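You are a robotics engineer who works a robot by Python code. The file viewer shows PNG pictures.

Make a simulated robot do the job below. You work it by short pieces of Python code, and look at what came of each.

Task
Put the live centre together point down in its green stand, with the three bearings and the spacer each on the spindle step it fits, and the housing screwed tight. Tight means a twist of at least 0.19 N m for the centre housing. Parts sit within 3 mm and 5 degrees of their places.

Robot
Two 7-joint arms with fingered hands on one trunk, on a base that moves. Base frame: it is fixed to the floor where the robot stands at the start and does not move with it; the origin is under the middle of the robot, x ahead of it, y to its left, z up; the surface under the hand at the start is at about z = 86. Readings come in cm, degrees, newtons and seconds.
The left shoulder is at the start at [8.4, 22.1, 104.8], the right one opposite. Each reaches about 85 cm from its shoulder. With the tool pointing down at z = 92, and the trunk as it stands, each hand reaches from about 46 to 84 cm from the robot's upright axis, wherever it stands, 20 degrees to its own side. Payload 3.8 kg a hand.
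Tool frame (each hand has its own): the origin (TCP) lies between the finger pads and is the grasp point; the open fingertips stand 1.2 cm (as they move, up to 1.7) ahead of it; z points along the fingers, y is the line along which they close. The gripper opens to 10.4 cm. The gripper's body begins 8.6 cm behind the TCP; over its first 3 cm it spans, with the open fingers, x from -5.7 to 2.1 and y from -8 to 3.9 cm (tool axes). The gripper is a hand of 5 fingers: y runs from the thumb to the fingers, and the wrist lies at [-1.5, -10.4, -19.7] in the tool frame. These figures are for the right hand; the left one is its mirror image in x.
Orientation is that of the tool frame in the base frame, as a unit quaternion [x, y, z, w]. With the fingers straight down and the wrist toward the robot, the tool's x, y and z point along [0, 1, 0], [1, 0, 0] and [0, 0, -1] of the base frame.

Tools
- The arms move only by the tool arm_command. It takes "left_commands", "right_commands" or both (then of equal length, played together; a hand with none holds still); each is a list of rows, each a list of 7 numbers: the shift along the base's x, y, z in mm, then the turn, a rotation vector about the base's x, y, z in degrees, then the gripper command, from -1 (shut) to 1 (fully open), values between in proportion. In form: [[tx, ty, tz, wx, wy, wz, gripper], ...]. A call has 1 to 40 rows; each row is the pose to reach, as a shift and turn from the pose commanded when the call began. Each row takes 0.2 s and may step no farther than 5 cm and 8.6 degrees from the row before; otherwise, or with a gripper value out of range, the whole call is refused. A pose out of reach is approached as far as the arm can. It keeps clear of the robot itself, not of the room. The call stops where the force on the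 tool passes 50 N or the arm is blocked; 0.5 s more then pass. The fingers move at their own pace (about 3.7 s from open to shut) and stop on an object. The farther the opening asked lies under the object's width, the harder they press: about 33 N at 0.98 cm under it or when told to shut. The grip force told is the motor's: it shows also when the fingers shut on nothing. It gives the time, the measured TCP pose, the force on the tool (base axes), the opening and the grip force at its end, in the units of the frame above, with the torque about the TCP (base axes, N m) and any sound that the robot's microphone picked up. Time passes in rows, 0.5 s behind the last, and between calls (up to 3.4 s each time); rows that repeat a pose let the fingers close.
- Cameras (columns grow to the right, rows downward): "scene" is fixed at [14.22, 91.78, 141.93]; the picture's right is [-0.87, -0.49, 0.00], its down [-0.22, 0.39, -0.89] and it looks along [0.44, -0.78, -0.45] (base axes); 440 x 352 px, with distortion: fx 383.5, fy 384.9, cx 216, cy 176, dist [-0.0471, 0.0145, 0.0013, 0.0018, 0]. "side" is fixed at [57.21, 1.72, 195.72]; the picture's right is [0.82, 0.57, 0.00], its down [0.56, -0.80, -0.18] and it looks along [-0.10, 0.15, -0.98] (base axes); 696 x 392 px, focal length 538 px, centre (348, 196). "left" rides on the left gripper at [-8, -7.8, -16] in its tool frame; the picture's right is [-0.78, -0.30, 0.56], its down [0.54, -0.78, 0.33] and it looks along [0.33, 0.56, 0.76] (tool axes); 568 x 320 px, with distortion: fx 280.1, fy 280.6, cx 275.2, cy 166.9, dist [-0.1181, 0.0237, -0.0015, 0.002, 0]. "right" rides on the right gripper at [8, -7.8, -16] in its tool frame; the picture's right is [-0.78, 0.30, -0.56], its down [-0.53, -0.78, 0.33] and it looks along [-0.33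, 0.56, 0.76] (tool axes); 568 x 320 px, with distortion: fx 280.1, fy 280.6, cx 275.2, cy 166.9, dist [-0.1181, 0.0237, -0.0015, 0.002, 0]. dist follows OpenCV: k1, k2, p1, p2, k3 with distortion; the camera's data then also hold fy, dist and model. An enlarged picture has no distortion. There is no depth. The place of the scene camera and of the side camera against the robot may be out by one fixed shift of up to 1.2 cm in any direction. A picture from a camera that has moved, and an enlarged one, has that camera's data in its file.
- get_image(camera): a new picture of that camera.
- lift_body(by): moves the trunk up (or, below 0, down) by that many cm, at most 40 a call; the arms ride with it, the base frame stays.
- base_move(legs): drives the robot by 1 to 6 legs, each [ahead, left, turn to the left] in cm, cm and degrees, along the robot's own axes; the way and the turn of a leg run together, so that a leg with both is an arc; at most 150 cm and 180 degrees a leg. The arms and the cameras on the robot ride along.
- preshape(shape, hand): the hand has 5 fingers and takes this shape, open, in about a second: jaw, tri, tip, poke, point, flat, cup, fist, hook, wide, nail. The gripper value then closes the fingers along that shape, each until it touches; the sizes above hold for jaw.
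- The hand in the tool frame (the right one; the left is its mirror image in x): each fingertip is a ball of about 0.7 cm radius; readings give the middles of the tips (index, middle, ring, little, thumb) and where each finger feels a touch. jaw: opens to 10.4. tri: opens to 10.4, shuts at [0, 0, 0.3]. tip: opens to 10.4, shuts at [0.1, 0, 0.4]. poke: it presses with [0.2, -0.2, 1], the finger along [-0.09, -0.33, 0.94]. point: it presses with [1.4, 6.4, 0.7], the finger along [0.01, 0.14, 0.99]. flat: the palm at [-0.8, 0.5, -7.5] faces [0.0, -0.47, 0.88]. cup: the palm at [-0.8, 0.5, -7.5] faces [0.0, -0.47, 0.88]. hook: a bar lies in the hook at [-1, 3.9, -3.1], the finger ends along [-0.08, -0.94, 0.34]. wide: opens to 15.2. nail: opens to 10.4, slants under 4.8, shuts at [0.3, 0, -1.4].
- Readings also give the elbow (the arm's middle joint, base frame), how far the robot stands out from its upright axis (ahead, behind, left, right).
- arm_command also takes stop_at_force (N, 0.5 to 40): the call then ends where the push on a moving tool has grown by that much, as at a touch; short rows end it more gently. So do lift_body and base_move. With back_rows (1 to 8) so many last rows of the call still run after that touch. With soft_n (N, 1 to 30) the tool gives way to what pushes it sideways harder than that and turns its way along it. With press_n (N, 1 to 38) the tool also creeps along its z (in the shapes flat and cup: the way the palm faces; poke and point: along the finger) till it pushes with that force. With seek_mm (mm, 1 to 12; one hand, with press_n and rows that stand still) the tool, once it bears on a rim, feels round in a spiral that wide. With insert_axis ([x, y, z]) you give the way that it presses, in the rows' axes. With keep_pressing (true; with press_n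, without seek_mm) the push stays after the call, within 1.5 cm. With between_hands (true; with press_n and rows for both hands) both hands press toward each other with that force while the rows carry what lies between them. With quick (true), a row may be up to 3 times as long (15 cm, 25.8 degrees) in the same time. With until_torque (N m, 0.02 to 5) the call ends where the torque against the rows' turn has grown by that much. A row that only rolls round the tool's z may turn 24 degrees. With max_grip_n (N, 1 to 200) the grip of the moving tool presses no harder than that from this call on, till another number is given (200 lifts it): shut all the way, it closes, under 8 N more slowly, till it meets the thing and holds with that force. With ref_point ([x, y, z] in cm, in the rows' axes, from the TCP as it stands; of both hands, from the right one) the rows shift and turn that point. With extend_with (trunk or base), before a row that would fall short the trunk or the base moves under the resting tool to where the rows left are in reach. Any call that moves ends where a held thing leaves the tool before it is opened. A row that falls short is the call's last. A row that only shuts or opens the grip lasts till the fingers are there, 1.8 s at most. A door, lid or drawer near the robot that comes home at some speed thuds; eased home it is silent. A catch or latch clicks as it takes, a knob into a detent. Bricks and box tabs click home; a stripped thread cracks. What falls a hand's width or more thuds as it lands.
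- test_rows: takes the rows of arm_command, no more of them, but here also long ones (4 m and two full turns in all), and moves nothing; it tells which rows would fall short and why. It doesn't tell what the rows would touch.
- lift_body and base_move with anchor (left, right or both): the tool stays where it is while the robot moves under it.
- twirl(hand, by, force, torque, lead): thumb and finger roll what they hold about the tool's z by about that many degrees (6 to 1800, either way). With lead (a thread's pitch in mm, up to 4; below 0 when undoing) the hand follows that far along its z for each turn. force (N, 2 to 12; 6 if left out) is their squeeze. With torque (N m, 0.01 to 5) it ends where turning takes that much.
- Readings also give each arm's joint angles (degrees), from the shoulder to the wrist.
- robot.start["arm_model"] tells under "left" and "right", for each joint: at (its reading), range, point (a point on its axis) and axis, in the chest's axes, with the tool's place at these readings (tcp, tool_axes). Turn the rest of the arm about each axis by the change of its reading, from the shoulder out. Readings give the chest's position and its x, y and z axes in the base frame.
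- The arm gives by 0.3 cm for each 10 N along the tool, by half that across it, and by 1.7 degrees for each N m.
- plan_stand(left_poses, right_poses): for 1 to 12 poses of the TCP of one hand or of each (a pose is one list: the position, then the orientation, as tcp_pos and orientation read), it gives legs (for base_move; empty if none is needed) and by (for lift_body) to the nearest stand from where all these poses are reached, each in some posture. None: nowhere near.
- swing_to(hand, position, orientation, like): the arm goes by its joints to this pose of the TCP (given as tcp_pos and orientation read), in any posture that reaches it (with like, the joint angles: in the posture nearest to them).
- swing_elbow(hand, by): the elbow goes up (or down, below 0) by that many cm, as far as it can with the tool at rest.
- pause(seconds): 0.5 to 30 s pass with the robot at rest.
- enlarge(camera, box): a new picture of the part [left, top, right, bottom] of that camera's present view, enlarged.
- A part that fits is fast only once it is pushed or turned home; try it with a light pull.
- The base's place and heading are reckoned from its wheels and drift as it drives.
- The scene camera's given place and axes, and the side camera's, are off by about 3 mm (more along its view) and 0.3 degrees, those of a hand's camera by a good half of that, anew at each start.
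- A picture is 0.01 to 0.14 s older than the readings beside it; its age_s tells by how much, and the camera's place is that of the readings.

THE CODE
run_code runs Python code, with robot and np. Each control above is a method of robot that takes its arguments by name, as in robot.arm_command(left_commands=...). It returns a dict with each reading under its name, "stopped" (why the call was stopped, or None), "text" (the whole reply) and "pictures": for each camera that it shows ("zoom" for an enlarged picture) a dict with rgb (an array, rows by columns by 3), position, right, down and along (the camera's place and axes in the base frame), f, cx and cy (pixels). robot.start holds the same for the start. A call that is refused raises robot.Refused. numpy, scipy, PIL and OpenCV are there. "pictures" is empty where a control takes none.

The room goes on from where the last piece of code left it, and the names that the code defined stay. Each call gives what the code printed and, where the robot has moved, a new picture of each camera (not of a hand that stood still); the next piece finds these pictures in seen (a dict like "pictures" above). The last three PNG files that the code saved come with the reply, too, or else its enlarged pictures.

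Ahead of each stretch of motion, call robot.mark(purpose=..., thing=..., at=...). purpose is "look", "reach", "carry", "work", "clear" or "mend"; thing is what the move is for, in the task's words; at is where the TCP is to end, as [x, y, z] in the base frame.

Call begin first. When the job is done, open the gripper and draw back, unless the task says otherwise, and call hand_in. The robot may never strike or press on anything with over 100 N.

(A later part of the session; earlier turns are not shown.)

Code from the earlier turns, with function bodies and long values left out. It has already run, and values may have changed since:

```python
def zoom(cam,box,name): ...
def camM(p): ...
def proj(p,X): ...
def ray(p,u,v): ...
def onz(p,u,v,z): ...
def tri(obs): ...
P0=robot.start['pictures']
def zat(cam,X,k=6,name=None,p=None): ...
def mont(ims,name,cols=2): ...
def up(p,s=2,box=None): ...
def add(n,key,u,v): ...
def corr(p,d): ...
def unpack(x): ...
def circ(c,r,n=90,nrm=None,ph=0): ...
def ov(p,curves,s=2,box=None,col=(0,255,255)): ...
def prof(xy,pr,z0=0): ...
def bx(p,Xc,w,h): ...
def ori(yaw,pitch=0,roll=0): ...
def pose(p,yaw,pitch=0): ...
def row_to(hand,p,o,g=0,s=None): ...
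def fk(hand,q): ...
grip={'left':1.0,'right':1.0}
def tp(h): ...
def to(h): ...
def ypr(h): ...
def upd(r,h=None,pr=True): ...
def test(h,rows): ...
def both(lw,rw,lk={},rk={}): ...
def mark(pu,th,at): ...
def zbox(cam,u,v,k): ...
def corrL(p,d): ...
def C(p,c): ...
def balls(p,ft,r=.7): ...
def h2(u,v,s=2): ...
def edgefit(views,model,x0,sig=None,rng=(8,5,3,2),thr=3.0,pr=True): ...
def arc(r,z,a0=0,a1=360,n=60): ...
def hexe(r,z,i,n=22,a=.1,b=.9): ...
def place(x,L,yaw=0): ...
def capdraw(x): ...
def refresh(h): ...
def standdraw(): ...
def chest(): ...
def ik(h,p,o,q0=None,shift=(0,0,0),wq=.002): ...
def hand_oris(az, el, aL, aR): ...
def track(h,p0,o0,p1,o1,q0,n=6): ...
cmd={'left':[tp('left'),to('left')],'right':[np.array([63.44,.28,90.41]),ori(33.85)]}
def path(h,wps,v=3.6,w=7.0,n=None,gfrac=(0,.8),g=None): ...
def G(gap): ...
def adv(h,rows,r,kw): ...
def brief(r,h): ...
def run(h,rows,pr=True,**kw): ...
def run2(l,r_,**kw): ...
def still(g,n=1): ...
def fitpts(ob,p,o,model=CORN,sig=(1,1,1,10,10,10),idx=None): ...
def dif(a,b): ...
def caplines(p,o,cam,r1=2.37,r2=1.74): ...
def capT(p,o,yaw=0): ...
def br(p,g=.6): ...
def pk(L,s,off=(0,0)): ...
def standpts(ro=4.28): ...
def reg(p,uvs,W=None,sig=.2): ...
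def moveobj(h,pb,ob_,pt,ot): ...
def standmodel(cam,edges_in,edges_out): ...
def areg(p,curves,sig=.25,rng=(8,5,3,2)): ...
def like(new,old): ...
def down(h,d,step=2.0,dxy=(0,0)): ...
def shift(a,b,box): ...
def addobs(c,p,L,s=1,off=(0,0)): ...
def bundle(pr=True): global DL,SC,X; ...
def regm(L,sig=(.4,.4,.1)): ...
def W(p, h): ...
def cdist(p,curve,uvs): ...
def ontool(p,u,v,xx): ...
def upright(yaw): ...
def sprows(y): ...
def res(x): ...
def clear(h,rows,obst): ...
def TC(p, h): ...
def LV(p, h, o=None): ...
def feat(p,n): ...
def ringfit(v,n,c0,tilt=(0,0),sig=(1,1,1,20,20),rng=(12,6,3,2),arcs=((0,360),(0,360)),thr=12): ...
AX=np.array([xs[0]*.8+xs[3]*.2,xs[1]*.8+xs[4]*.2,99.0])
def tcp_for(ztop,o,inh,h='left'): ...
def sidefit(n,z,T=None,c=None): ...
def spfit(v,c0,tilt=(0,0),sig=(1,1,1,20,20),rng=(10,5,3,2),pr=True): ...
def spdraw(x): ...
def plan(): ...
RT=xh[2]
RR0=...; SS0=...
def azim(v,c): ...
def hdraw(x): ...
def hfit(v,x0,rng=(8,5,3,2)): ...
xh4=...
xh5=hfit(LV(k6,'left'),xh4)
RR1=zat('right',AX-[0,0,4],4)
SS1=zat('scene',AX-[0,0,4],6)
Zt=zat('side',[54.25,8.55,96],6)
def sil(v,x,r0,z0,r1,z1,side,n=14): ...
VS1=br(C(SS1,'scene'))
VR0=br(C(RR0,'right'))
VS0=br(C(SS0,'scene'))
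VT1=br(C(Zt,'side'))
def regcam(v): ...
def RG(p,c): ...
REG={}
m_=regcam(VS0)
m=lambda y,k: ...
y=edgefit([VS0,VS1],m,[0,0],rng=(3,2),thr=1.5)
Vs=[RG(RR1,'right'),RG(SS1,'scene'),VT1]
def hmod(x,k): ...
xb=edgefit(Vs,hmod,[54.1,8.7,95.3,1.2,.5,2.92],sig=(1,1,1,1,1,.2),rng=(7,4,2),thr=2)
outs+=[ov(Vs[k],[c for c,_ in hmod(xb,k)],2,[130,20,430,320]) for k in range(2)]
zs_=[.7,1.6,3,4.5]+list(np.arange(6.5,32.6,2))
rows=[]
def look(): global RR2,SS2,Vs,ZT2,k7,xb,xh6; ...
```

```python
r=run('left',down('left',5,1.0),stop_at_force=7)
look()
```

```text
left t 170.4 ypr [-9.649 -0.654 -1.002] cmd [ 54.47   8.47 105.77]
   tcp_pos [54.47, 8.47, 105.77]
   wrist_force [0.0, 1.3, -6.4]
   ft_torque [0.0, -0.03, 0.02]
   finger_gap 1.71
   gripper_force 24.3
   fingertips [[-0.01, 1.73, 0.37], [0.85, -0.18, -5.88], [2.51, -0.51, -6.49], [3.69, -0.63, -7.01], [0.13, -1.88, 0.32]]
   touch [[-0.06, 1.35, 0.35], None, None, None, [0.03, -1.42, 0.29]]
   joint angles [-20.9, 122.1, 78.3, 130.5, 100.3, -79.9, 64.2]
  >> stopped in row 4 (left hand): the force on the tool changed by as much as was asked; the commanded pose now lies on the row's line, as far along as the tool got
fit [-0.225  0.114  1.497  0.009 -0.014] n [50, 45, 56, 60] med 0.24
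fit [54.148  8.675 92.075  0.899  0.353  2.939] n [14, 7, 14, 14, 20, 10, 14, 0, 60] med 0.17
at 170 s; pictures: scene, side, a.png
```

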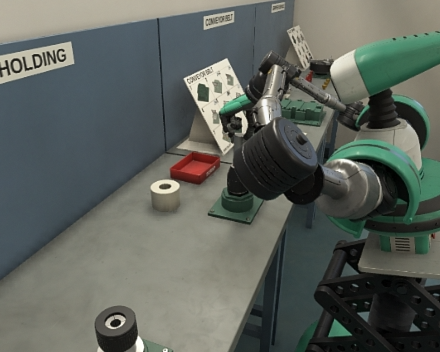

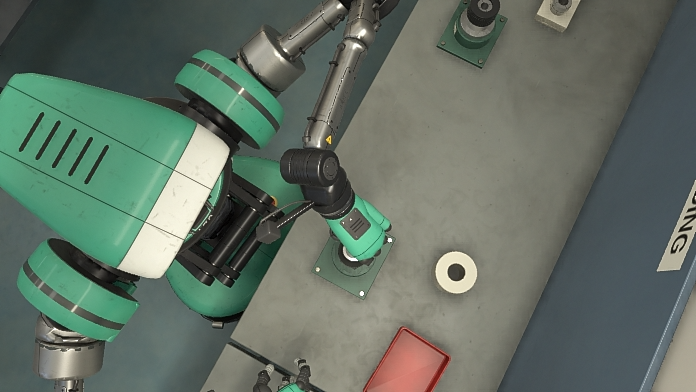

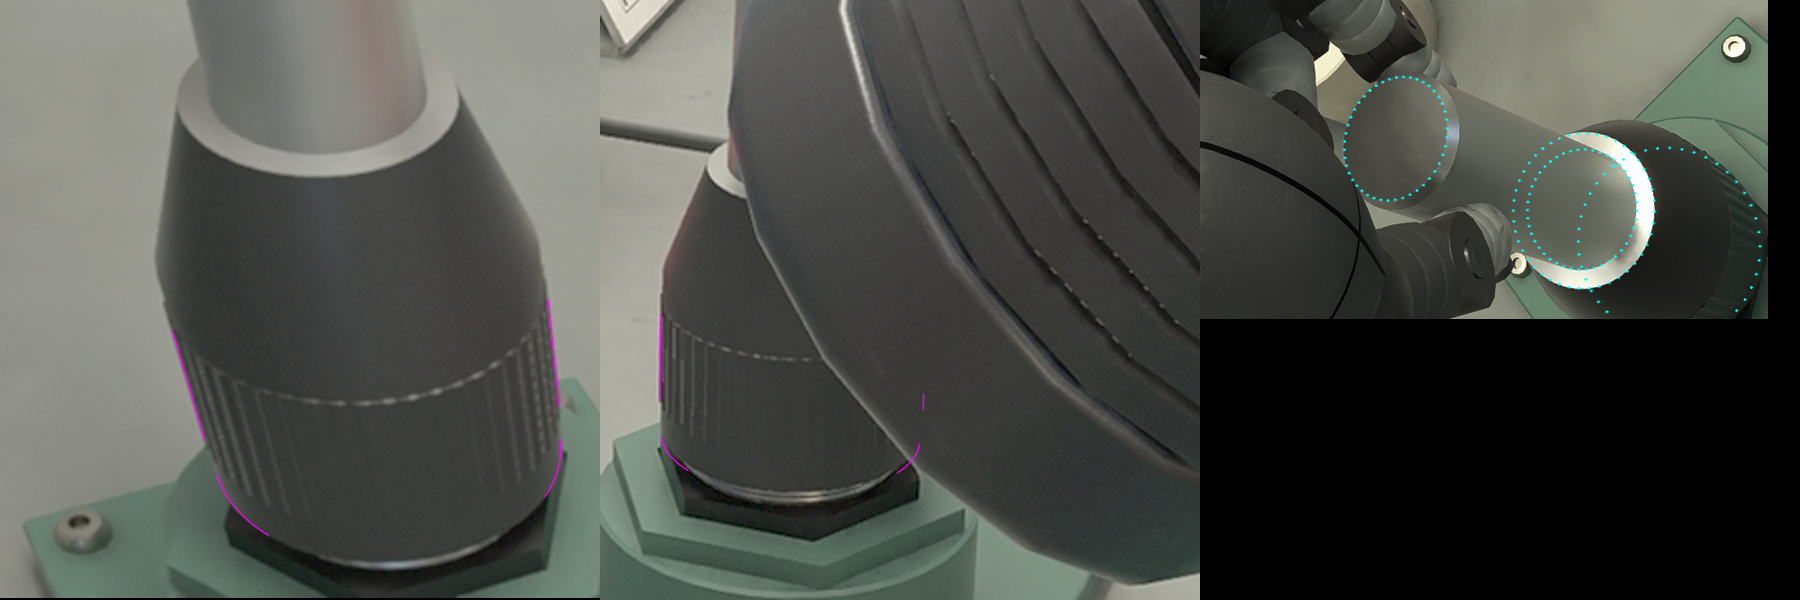

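```python
RRa,SSa,xba=RR2,SS2,xb.copy()
mark('work','centre housing',[54.47,8.47,105.3])
r=robot.twirl(hand='left',by=360,force=9,torque=0.28,lead=1.5)
upd(r,'left',False);cmd['left']=[tp('left'),to('left')];brief(r,'left')
look()
```

```text
left t 194.8 ypr [-9.81  -0.817 -0.987] cmd [ 54.45   8.46 105.6 ]
   tcp_pos [54.45, 8.46, 105.6]
   wrist_force [0.3, 0.1, 0.0]
   ft_torque [-0.01, -0.01, 0.02]
   finger_gap 2.84
   gripper_force 0.0
   fingertips [[-0.09, 2.09, 0.36], [0.71, -0.31, -5.09], [2.51, -0.66, -5.91], [3.72, -0.66, -6.57], [0.05, -2.26, 0.3]]
   joint angles [-21.0, 122.0, 78.1, 130.7, 100.0, -79.6, 64.3]
  >> fingers rolled: 360.0
  >> strokes: 12
fit [-0.19   0.175  1.384 -0.058 -0.087] n [56, 57, 54, 60] med 0.24
fit [54.252  8.555 91.912 -0.164 -0.561  2.922] n [13, 18, 14, 14, 13, 17, 14, 0, 60] med 0.18
at 195 s; pictures: scene, left, side, a.png
```

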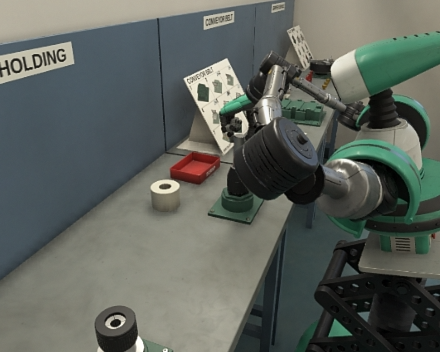

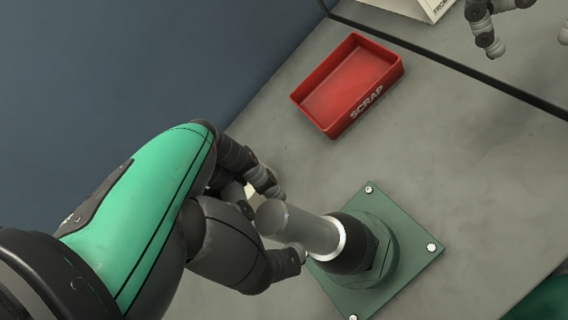

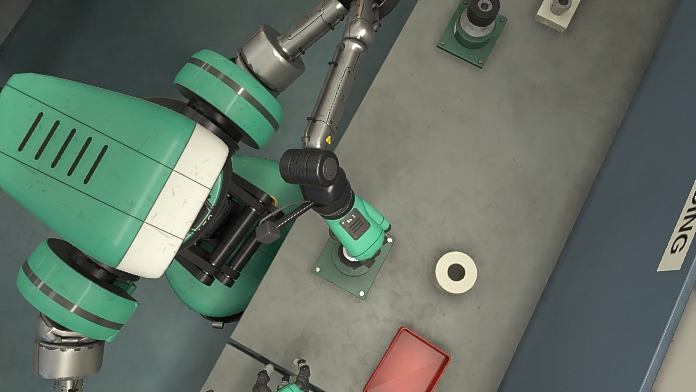

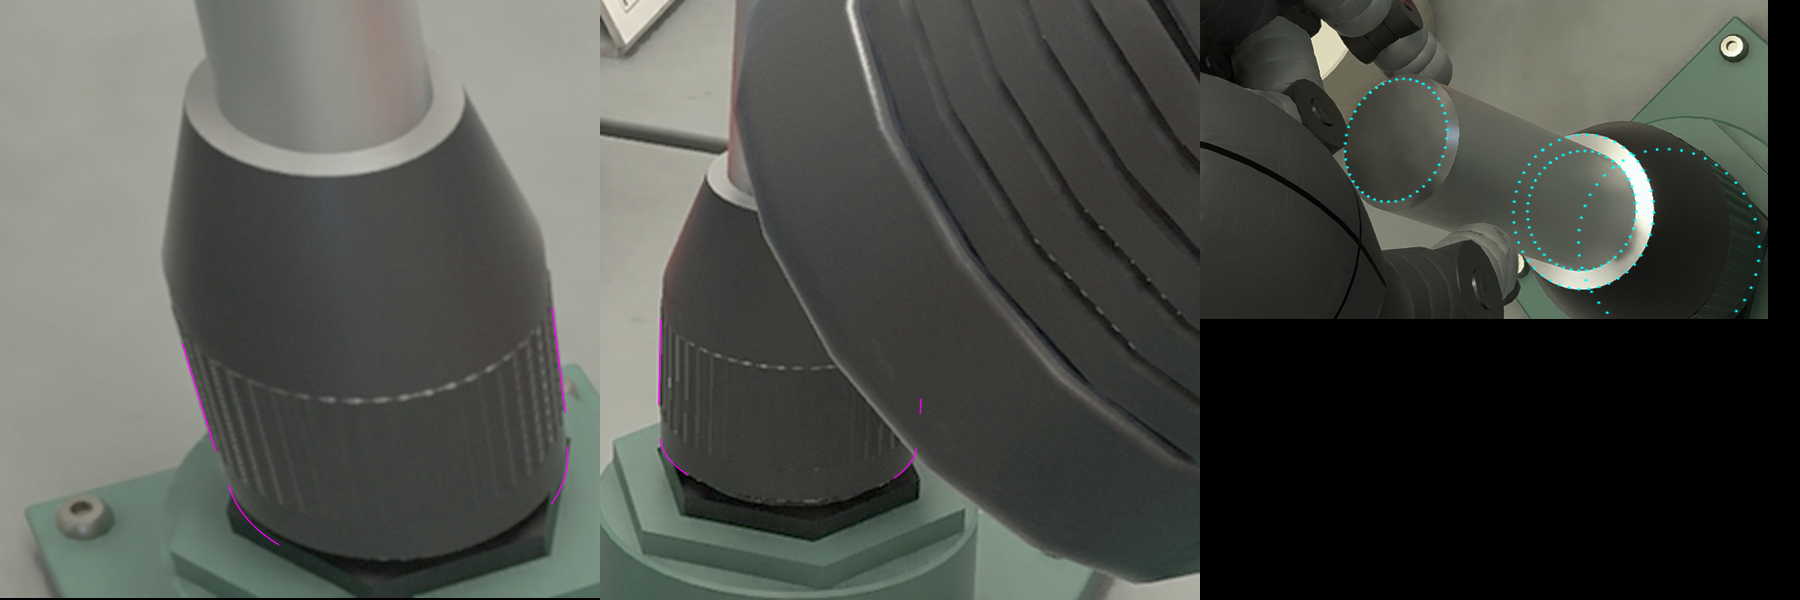

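```python
RRb,SSb,xbb=RR2,SS2,xb.copy()
r=robot.twirl(hand='left',by=720,force=10,torque=0.28,lead=2.5)
upd(r,'left',False);cmd['left']=[tp('left'),to('left')];brief(r,'left')
look()
```

```text
left t 270.9 ypr [10.879 -0.714 -1.045] cmd [ 54.59   8.72 105.35]
   tcp_pos [54.59, 8.72, 105.35]
   wrist_force [-0.1, -0.2, 0.3]
   ft_torque [-0.01, 0.01, 0.0]
   finger_gap 4.28
   gripper_force 0.1
   fingertips [[0.05, 2.84, 0.38], [0.86, -0.35, -4.69], [2.45, -0.68, -5.48], [3.57, -0.81, -6.16], [-0.03, -3.03, 0.32]]
   joint angles [-14.7, 130.2, 72.4, 129.9, 99.9, -86.6, 86.4]
  >> fingers rolled: 718.0
  >> strokes: 25
  >> stopped: the twist at the wrist rose to the torque asked for
fit [-0.418 -0.084  1.63  -0.733 -1.137] n [11, 26, 56, 60] med 0.24
fit [54.273  8.551 91.539 -0.244 -0.275  2.925] n [14, 15, 14, 14, 17, 19, 14, 14, 60] med 0.23
at 271 s; pictures: scene, left, side, a.png
```

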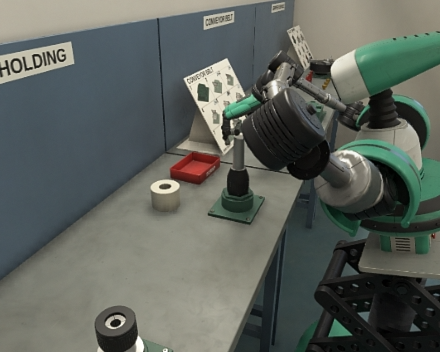

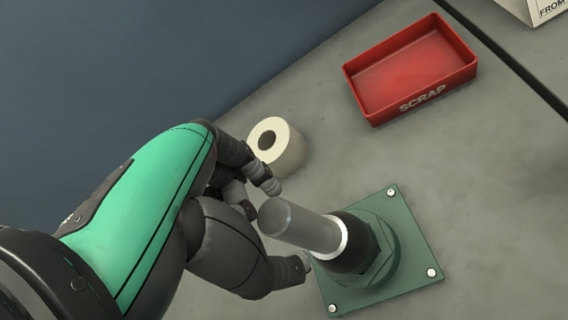

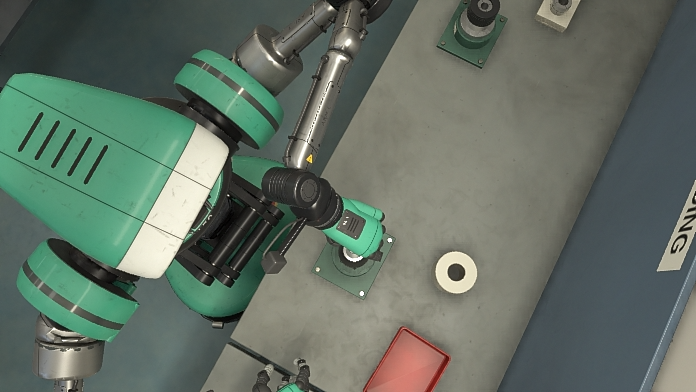

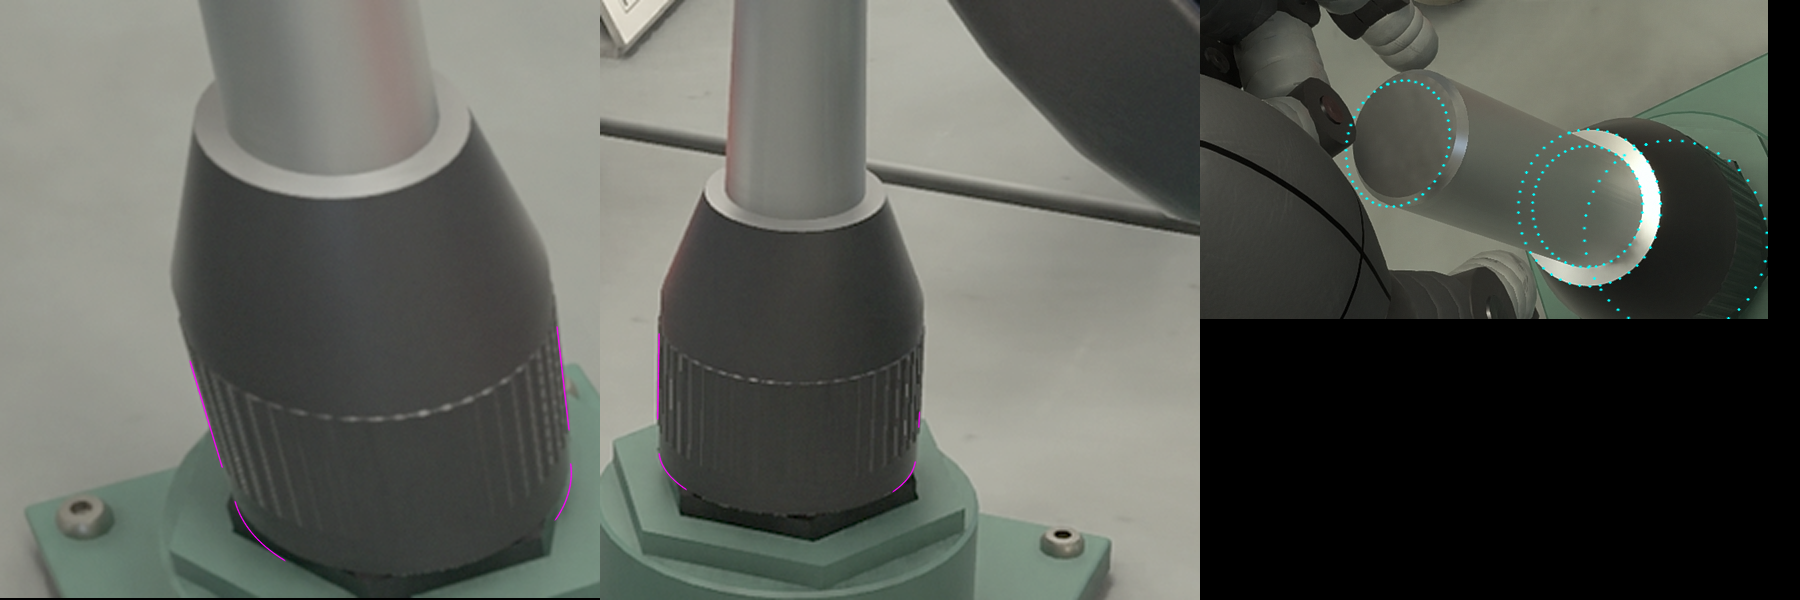

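```python
print(r['text'])
Zs=zat('scene',[54.25,8.55,92],8);Zr=zat('right',[54.25,8.55,92],6);Zl=zbox('left',365,245,5)
mont([up(br(Zs,.45),2),up(br(Zr,.45),1.5),up(br(Zl,.45),1.5),up(br(SS1,.45),3,[100,120,370,350])],'a.png',2)
mont([up(br(s_,.45),4,[150,160,310,300]) for s_ in (SS1,SSa,SSb,SS2)],'b.png',2)
```

```text
clock: 270.9
left_tcp_pos: [54.59, 8.72, 105.35]
left_orientation: [0.637, 0.771, -0.001, 0.011]
left_wrist_force: [-0.1, -0.2, 0.3]
left_ft_torque: [-0.01, 0.01, 0.0]
left_finger_gap: 4.28
left_gripper_force: 0.1
left_shape: tip
left_fingertips: [[0.05, 2.84, 0.38], [0.86, -0.35, -4.69], [2.45, -0.68, -5.48], [3.57, -0.81, -6.16], [-0.03, -3.03, 0.32]]
left_joint angles: [-14.7, 130.2, 72.4, 129.9, 99.9, -86.6, 86.4]
left_elbow: [33.0, 39.86, 122.49]
right_tcp_pos: [55.93, -14.99, 98.88]
right_orientation: [0.347, 0.906, 0.089, -0.226]
right_wrist_force: [-0.1, 0.6, 0.0]
right_ft_torque: [0.0, 0.01, 0.02]
right_finger_gap: 3.64
right_gripper_force: 0.0
right_shape: tip
right_fingertips: [[-0.03, 2.38, 0.41], [-0.8, -0.32, -4.66], [-2.48, -0.77, -5.48], [-3.68, -0.88, -6.24], [0.02, -2.54, 0.29]]
right_joint angles: [76.0, 60.3, -36.5, 117.5, -69.6, 80.1, -164.2]
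right_elbow: [36.45, -49.69, 98.75]
trunk travel left (down, up): [-13.7, 32.0]
robot x, y, heading: [12.88, -3.03, -0.4]
stands out: [51.6, 35.9, 48.9, 54.5]
chest position: [17.64, -2.98, 105.73]
chest axes: [[0.9647, -0.0026, -0.2635], [0.0027, 1.0, 0.0], [0.2635, -0.0007, 0.9647]]
fingers rolled: 718.0
strokes: 25
stopped: the twist at the wrist rose to the torque asked for
at 271 s; pictures: a.png, b.png
```

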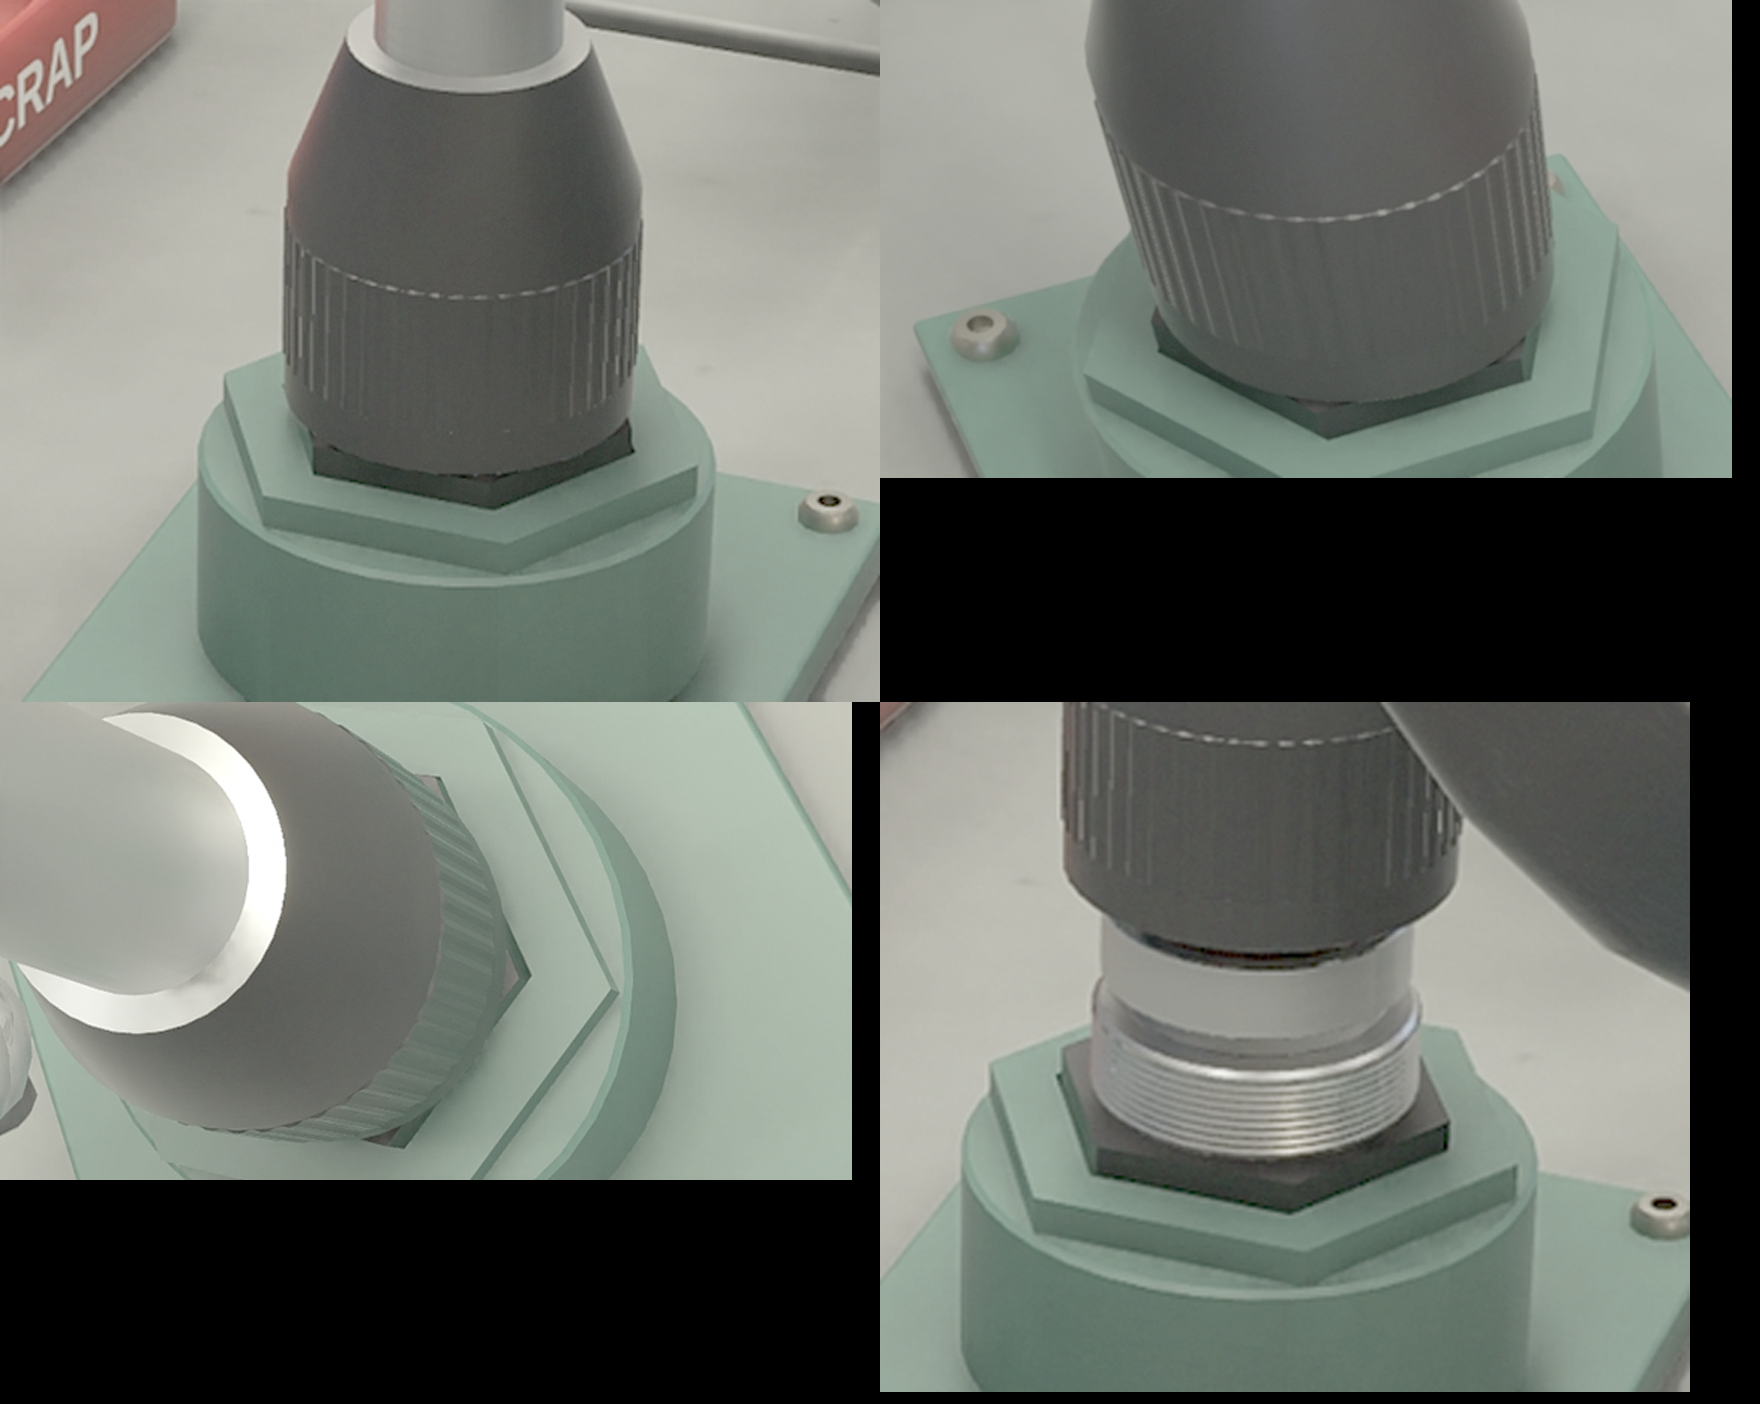

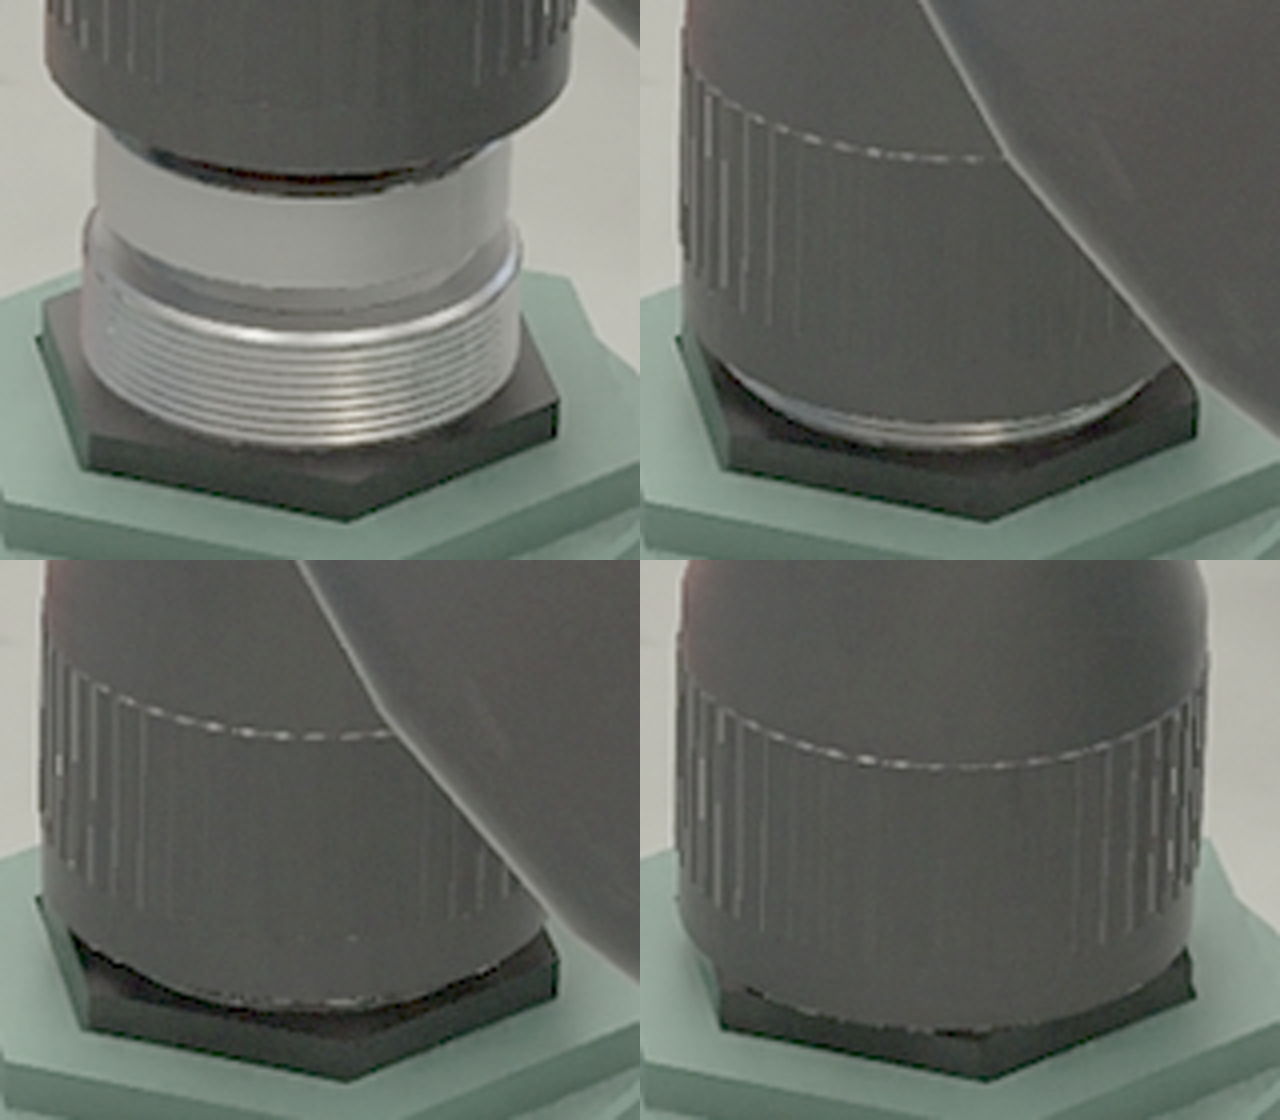

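```python
grip['left']=G(4.28)
p0_=cmd['left'][0].copy()
end=[55.5,24,114]
rows=path('left',[(p0_+[0,0,4.2],None),(p0_+[.3,4,7.2],ori(8)),(end,ori(0))],v=2.2,g=1.0,gfrac=(0,1))
print(np.round(rows,1))
if test('left',rows):
    mark('clear','centre housing',end)
    r=run('left',rows)
```

```text
[[  0.    0.    8.1   0.    0.    0.   -0.1]
 [  0.    0.   23.1   0.    0.    0.    0. ]
 [  0.    0.   41.8   0.    0.    0.    0.1]
 [  0.8  10.4  57.3   0.3   0.3  -0.7   0.2]
 [  2.4  31.7  69.2   0.8   0.8  -2.3   0.3]
 [  3.7  50.8  74.7   0.9   0.9  -3.6   0.4]
 [  4.9  69.9  78.8   0.9   0.9  -5.    0.5]
 [  6.   89.8  82.1   1.    0.9  -6.4   0.6]
 [  7.1 110.8  84.6   1.    0.9  -7.9   0.7]
 [  8.1 131.3  86.    1.    0.8  -9.4   0.8]
 [  8.8 145.5  86.4   1.    0.8 -10.4   0.9]
 [  9.1 152.8  86.5   1.    0.8 -10.9   1. ]]
12 every row is in reach
left t 273.8 ypr [0.    0.567 0.081] cmd [ 55.5  24.  114. ]
   tcp_pos [55.43, 24.06, 113.86]
   wrist_force [1.8, 0.1, -0.4]
   ft_torque [-0.03, 0.01, -0.01]
   finger_gap 9.75
   gripper_force 0.1
   fingertips [[-0.02, 5.77, 0.2], [0.86, -0.35, -4.69], [2.45, -0.68, -5.48], [3.57, -0.81, -6.16], [0.0, -5.92, 0.11]]
   joint angles [-10.0, 108.2, 74.8, 116.1, 102.6, -96.7, 43.9]
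at 274 s; pictures: scene, left, side
```

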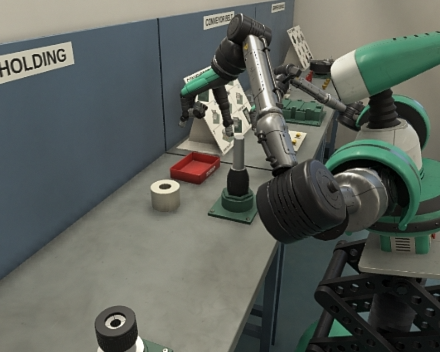

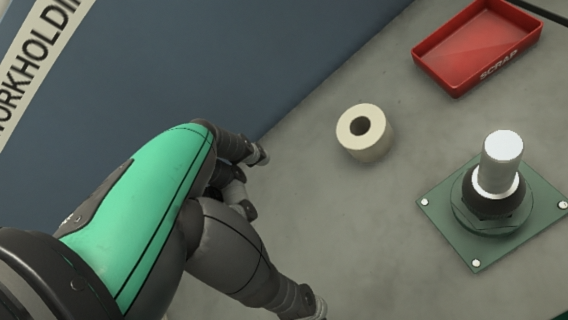

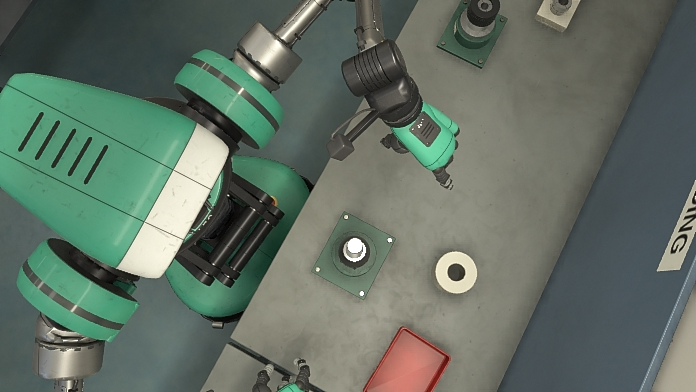

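```python
RR3=zat('right',AX-[0,0,4],4);SS3=zat('scene',AX-[0,0,4],6);ZT3=zat('side',[54.25,8.55,96],6)
Vs=[RG(RR3,'right'),RG(SS3,'scene'),br(C(ZT3,'side'))]
xf=edgefit(Vs,hmod,[54.25,8.55,91.55,0,0,2.92],sig=(1,1,1,1,1,.01),rng=(7,4,2),thr=2)
tf=edgefit([Vs[2]],lambda x,k:[(np.r_[x,106.64]+arc(RT,0),-1)],[54.25,8.55],rng=(4,2))
print('bottom',xf[:3],'top',tf,'lean',np.degrees(np.linalg.norm(tf-xf[:2])/15.1))
mont([P0['side'],seen['side'],P0['scene'],seen['scene']],'a.png',2)
mont([zat('scene',[54.25,8.55,97],3.2),ZT3,zbox('left',495,195,2)],'b.png',3)
```

```text
fit [54.276  8.542 91.537 -0.316 -0.297  2.926] n [15, 13, 14, 14, 17, 18, 14, 14, 60] med 0.23
fit [54.23   8.563] n [60] med 0.24
bottom [54.276  8.542 91.537] top [54.23   8.563] lean 0.190243780599711
at 280 s; pictures: a.png
```

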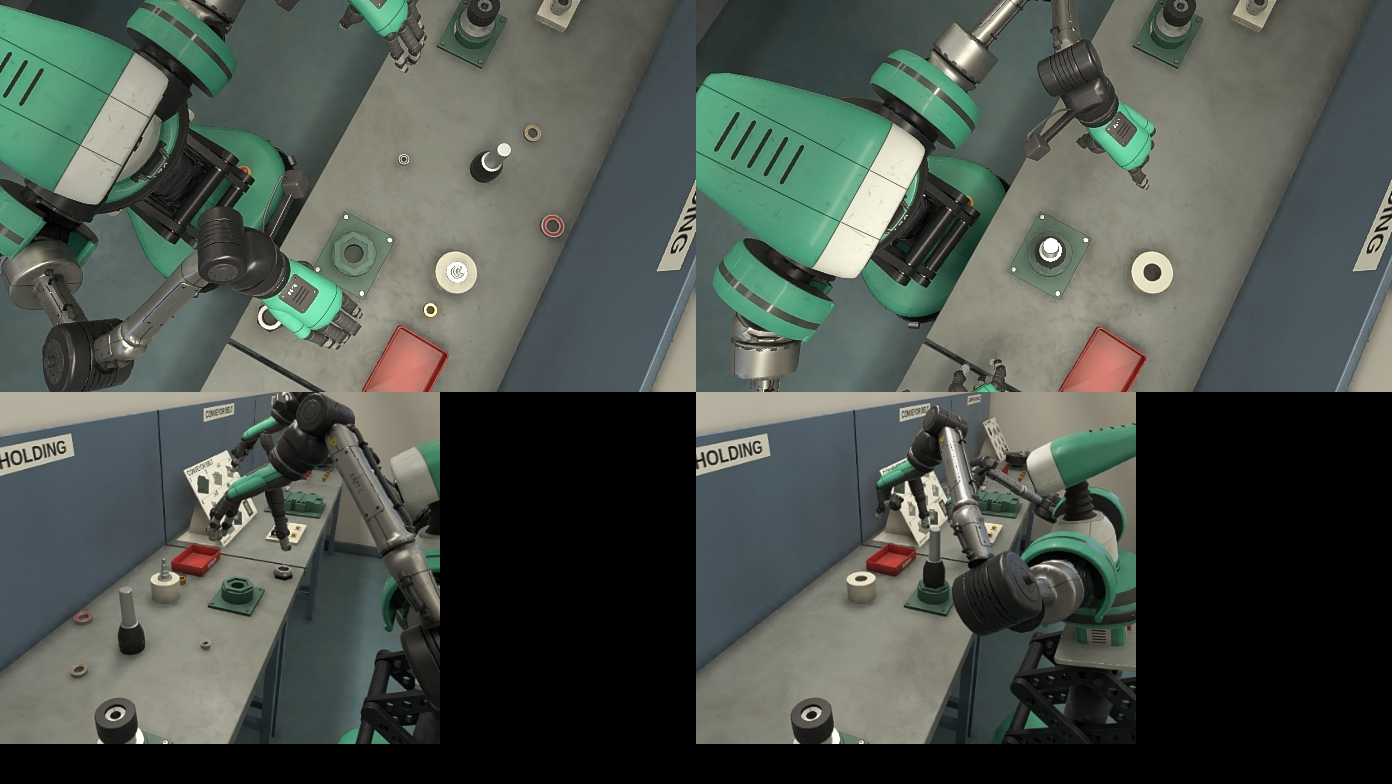

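Request:
hand_in()

```text
Handed in.
```

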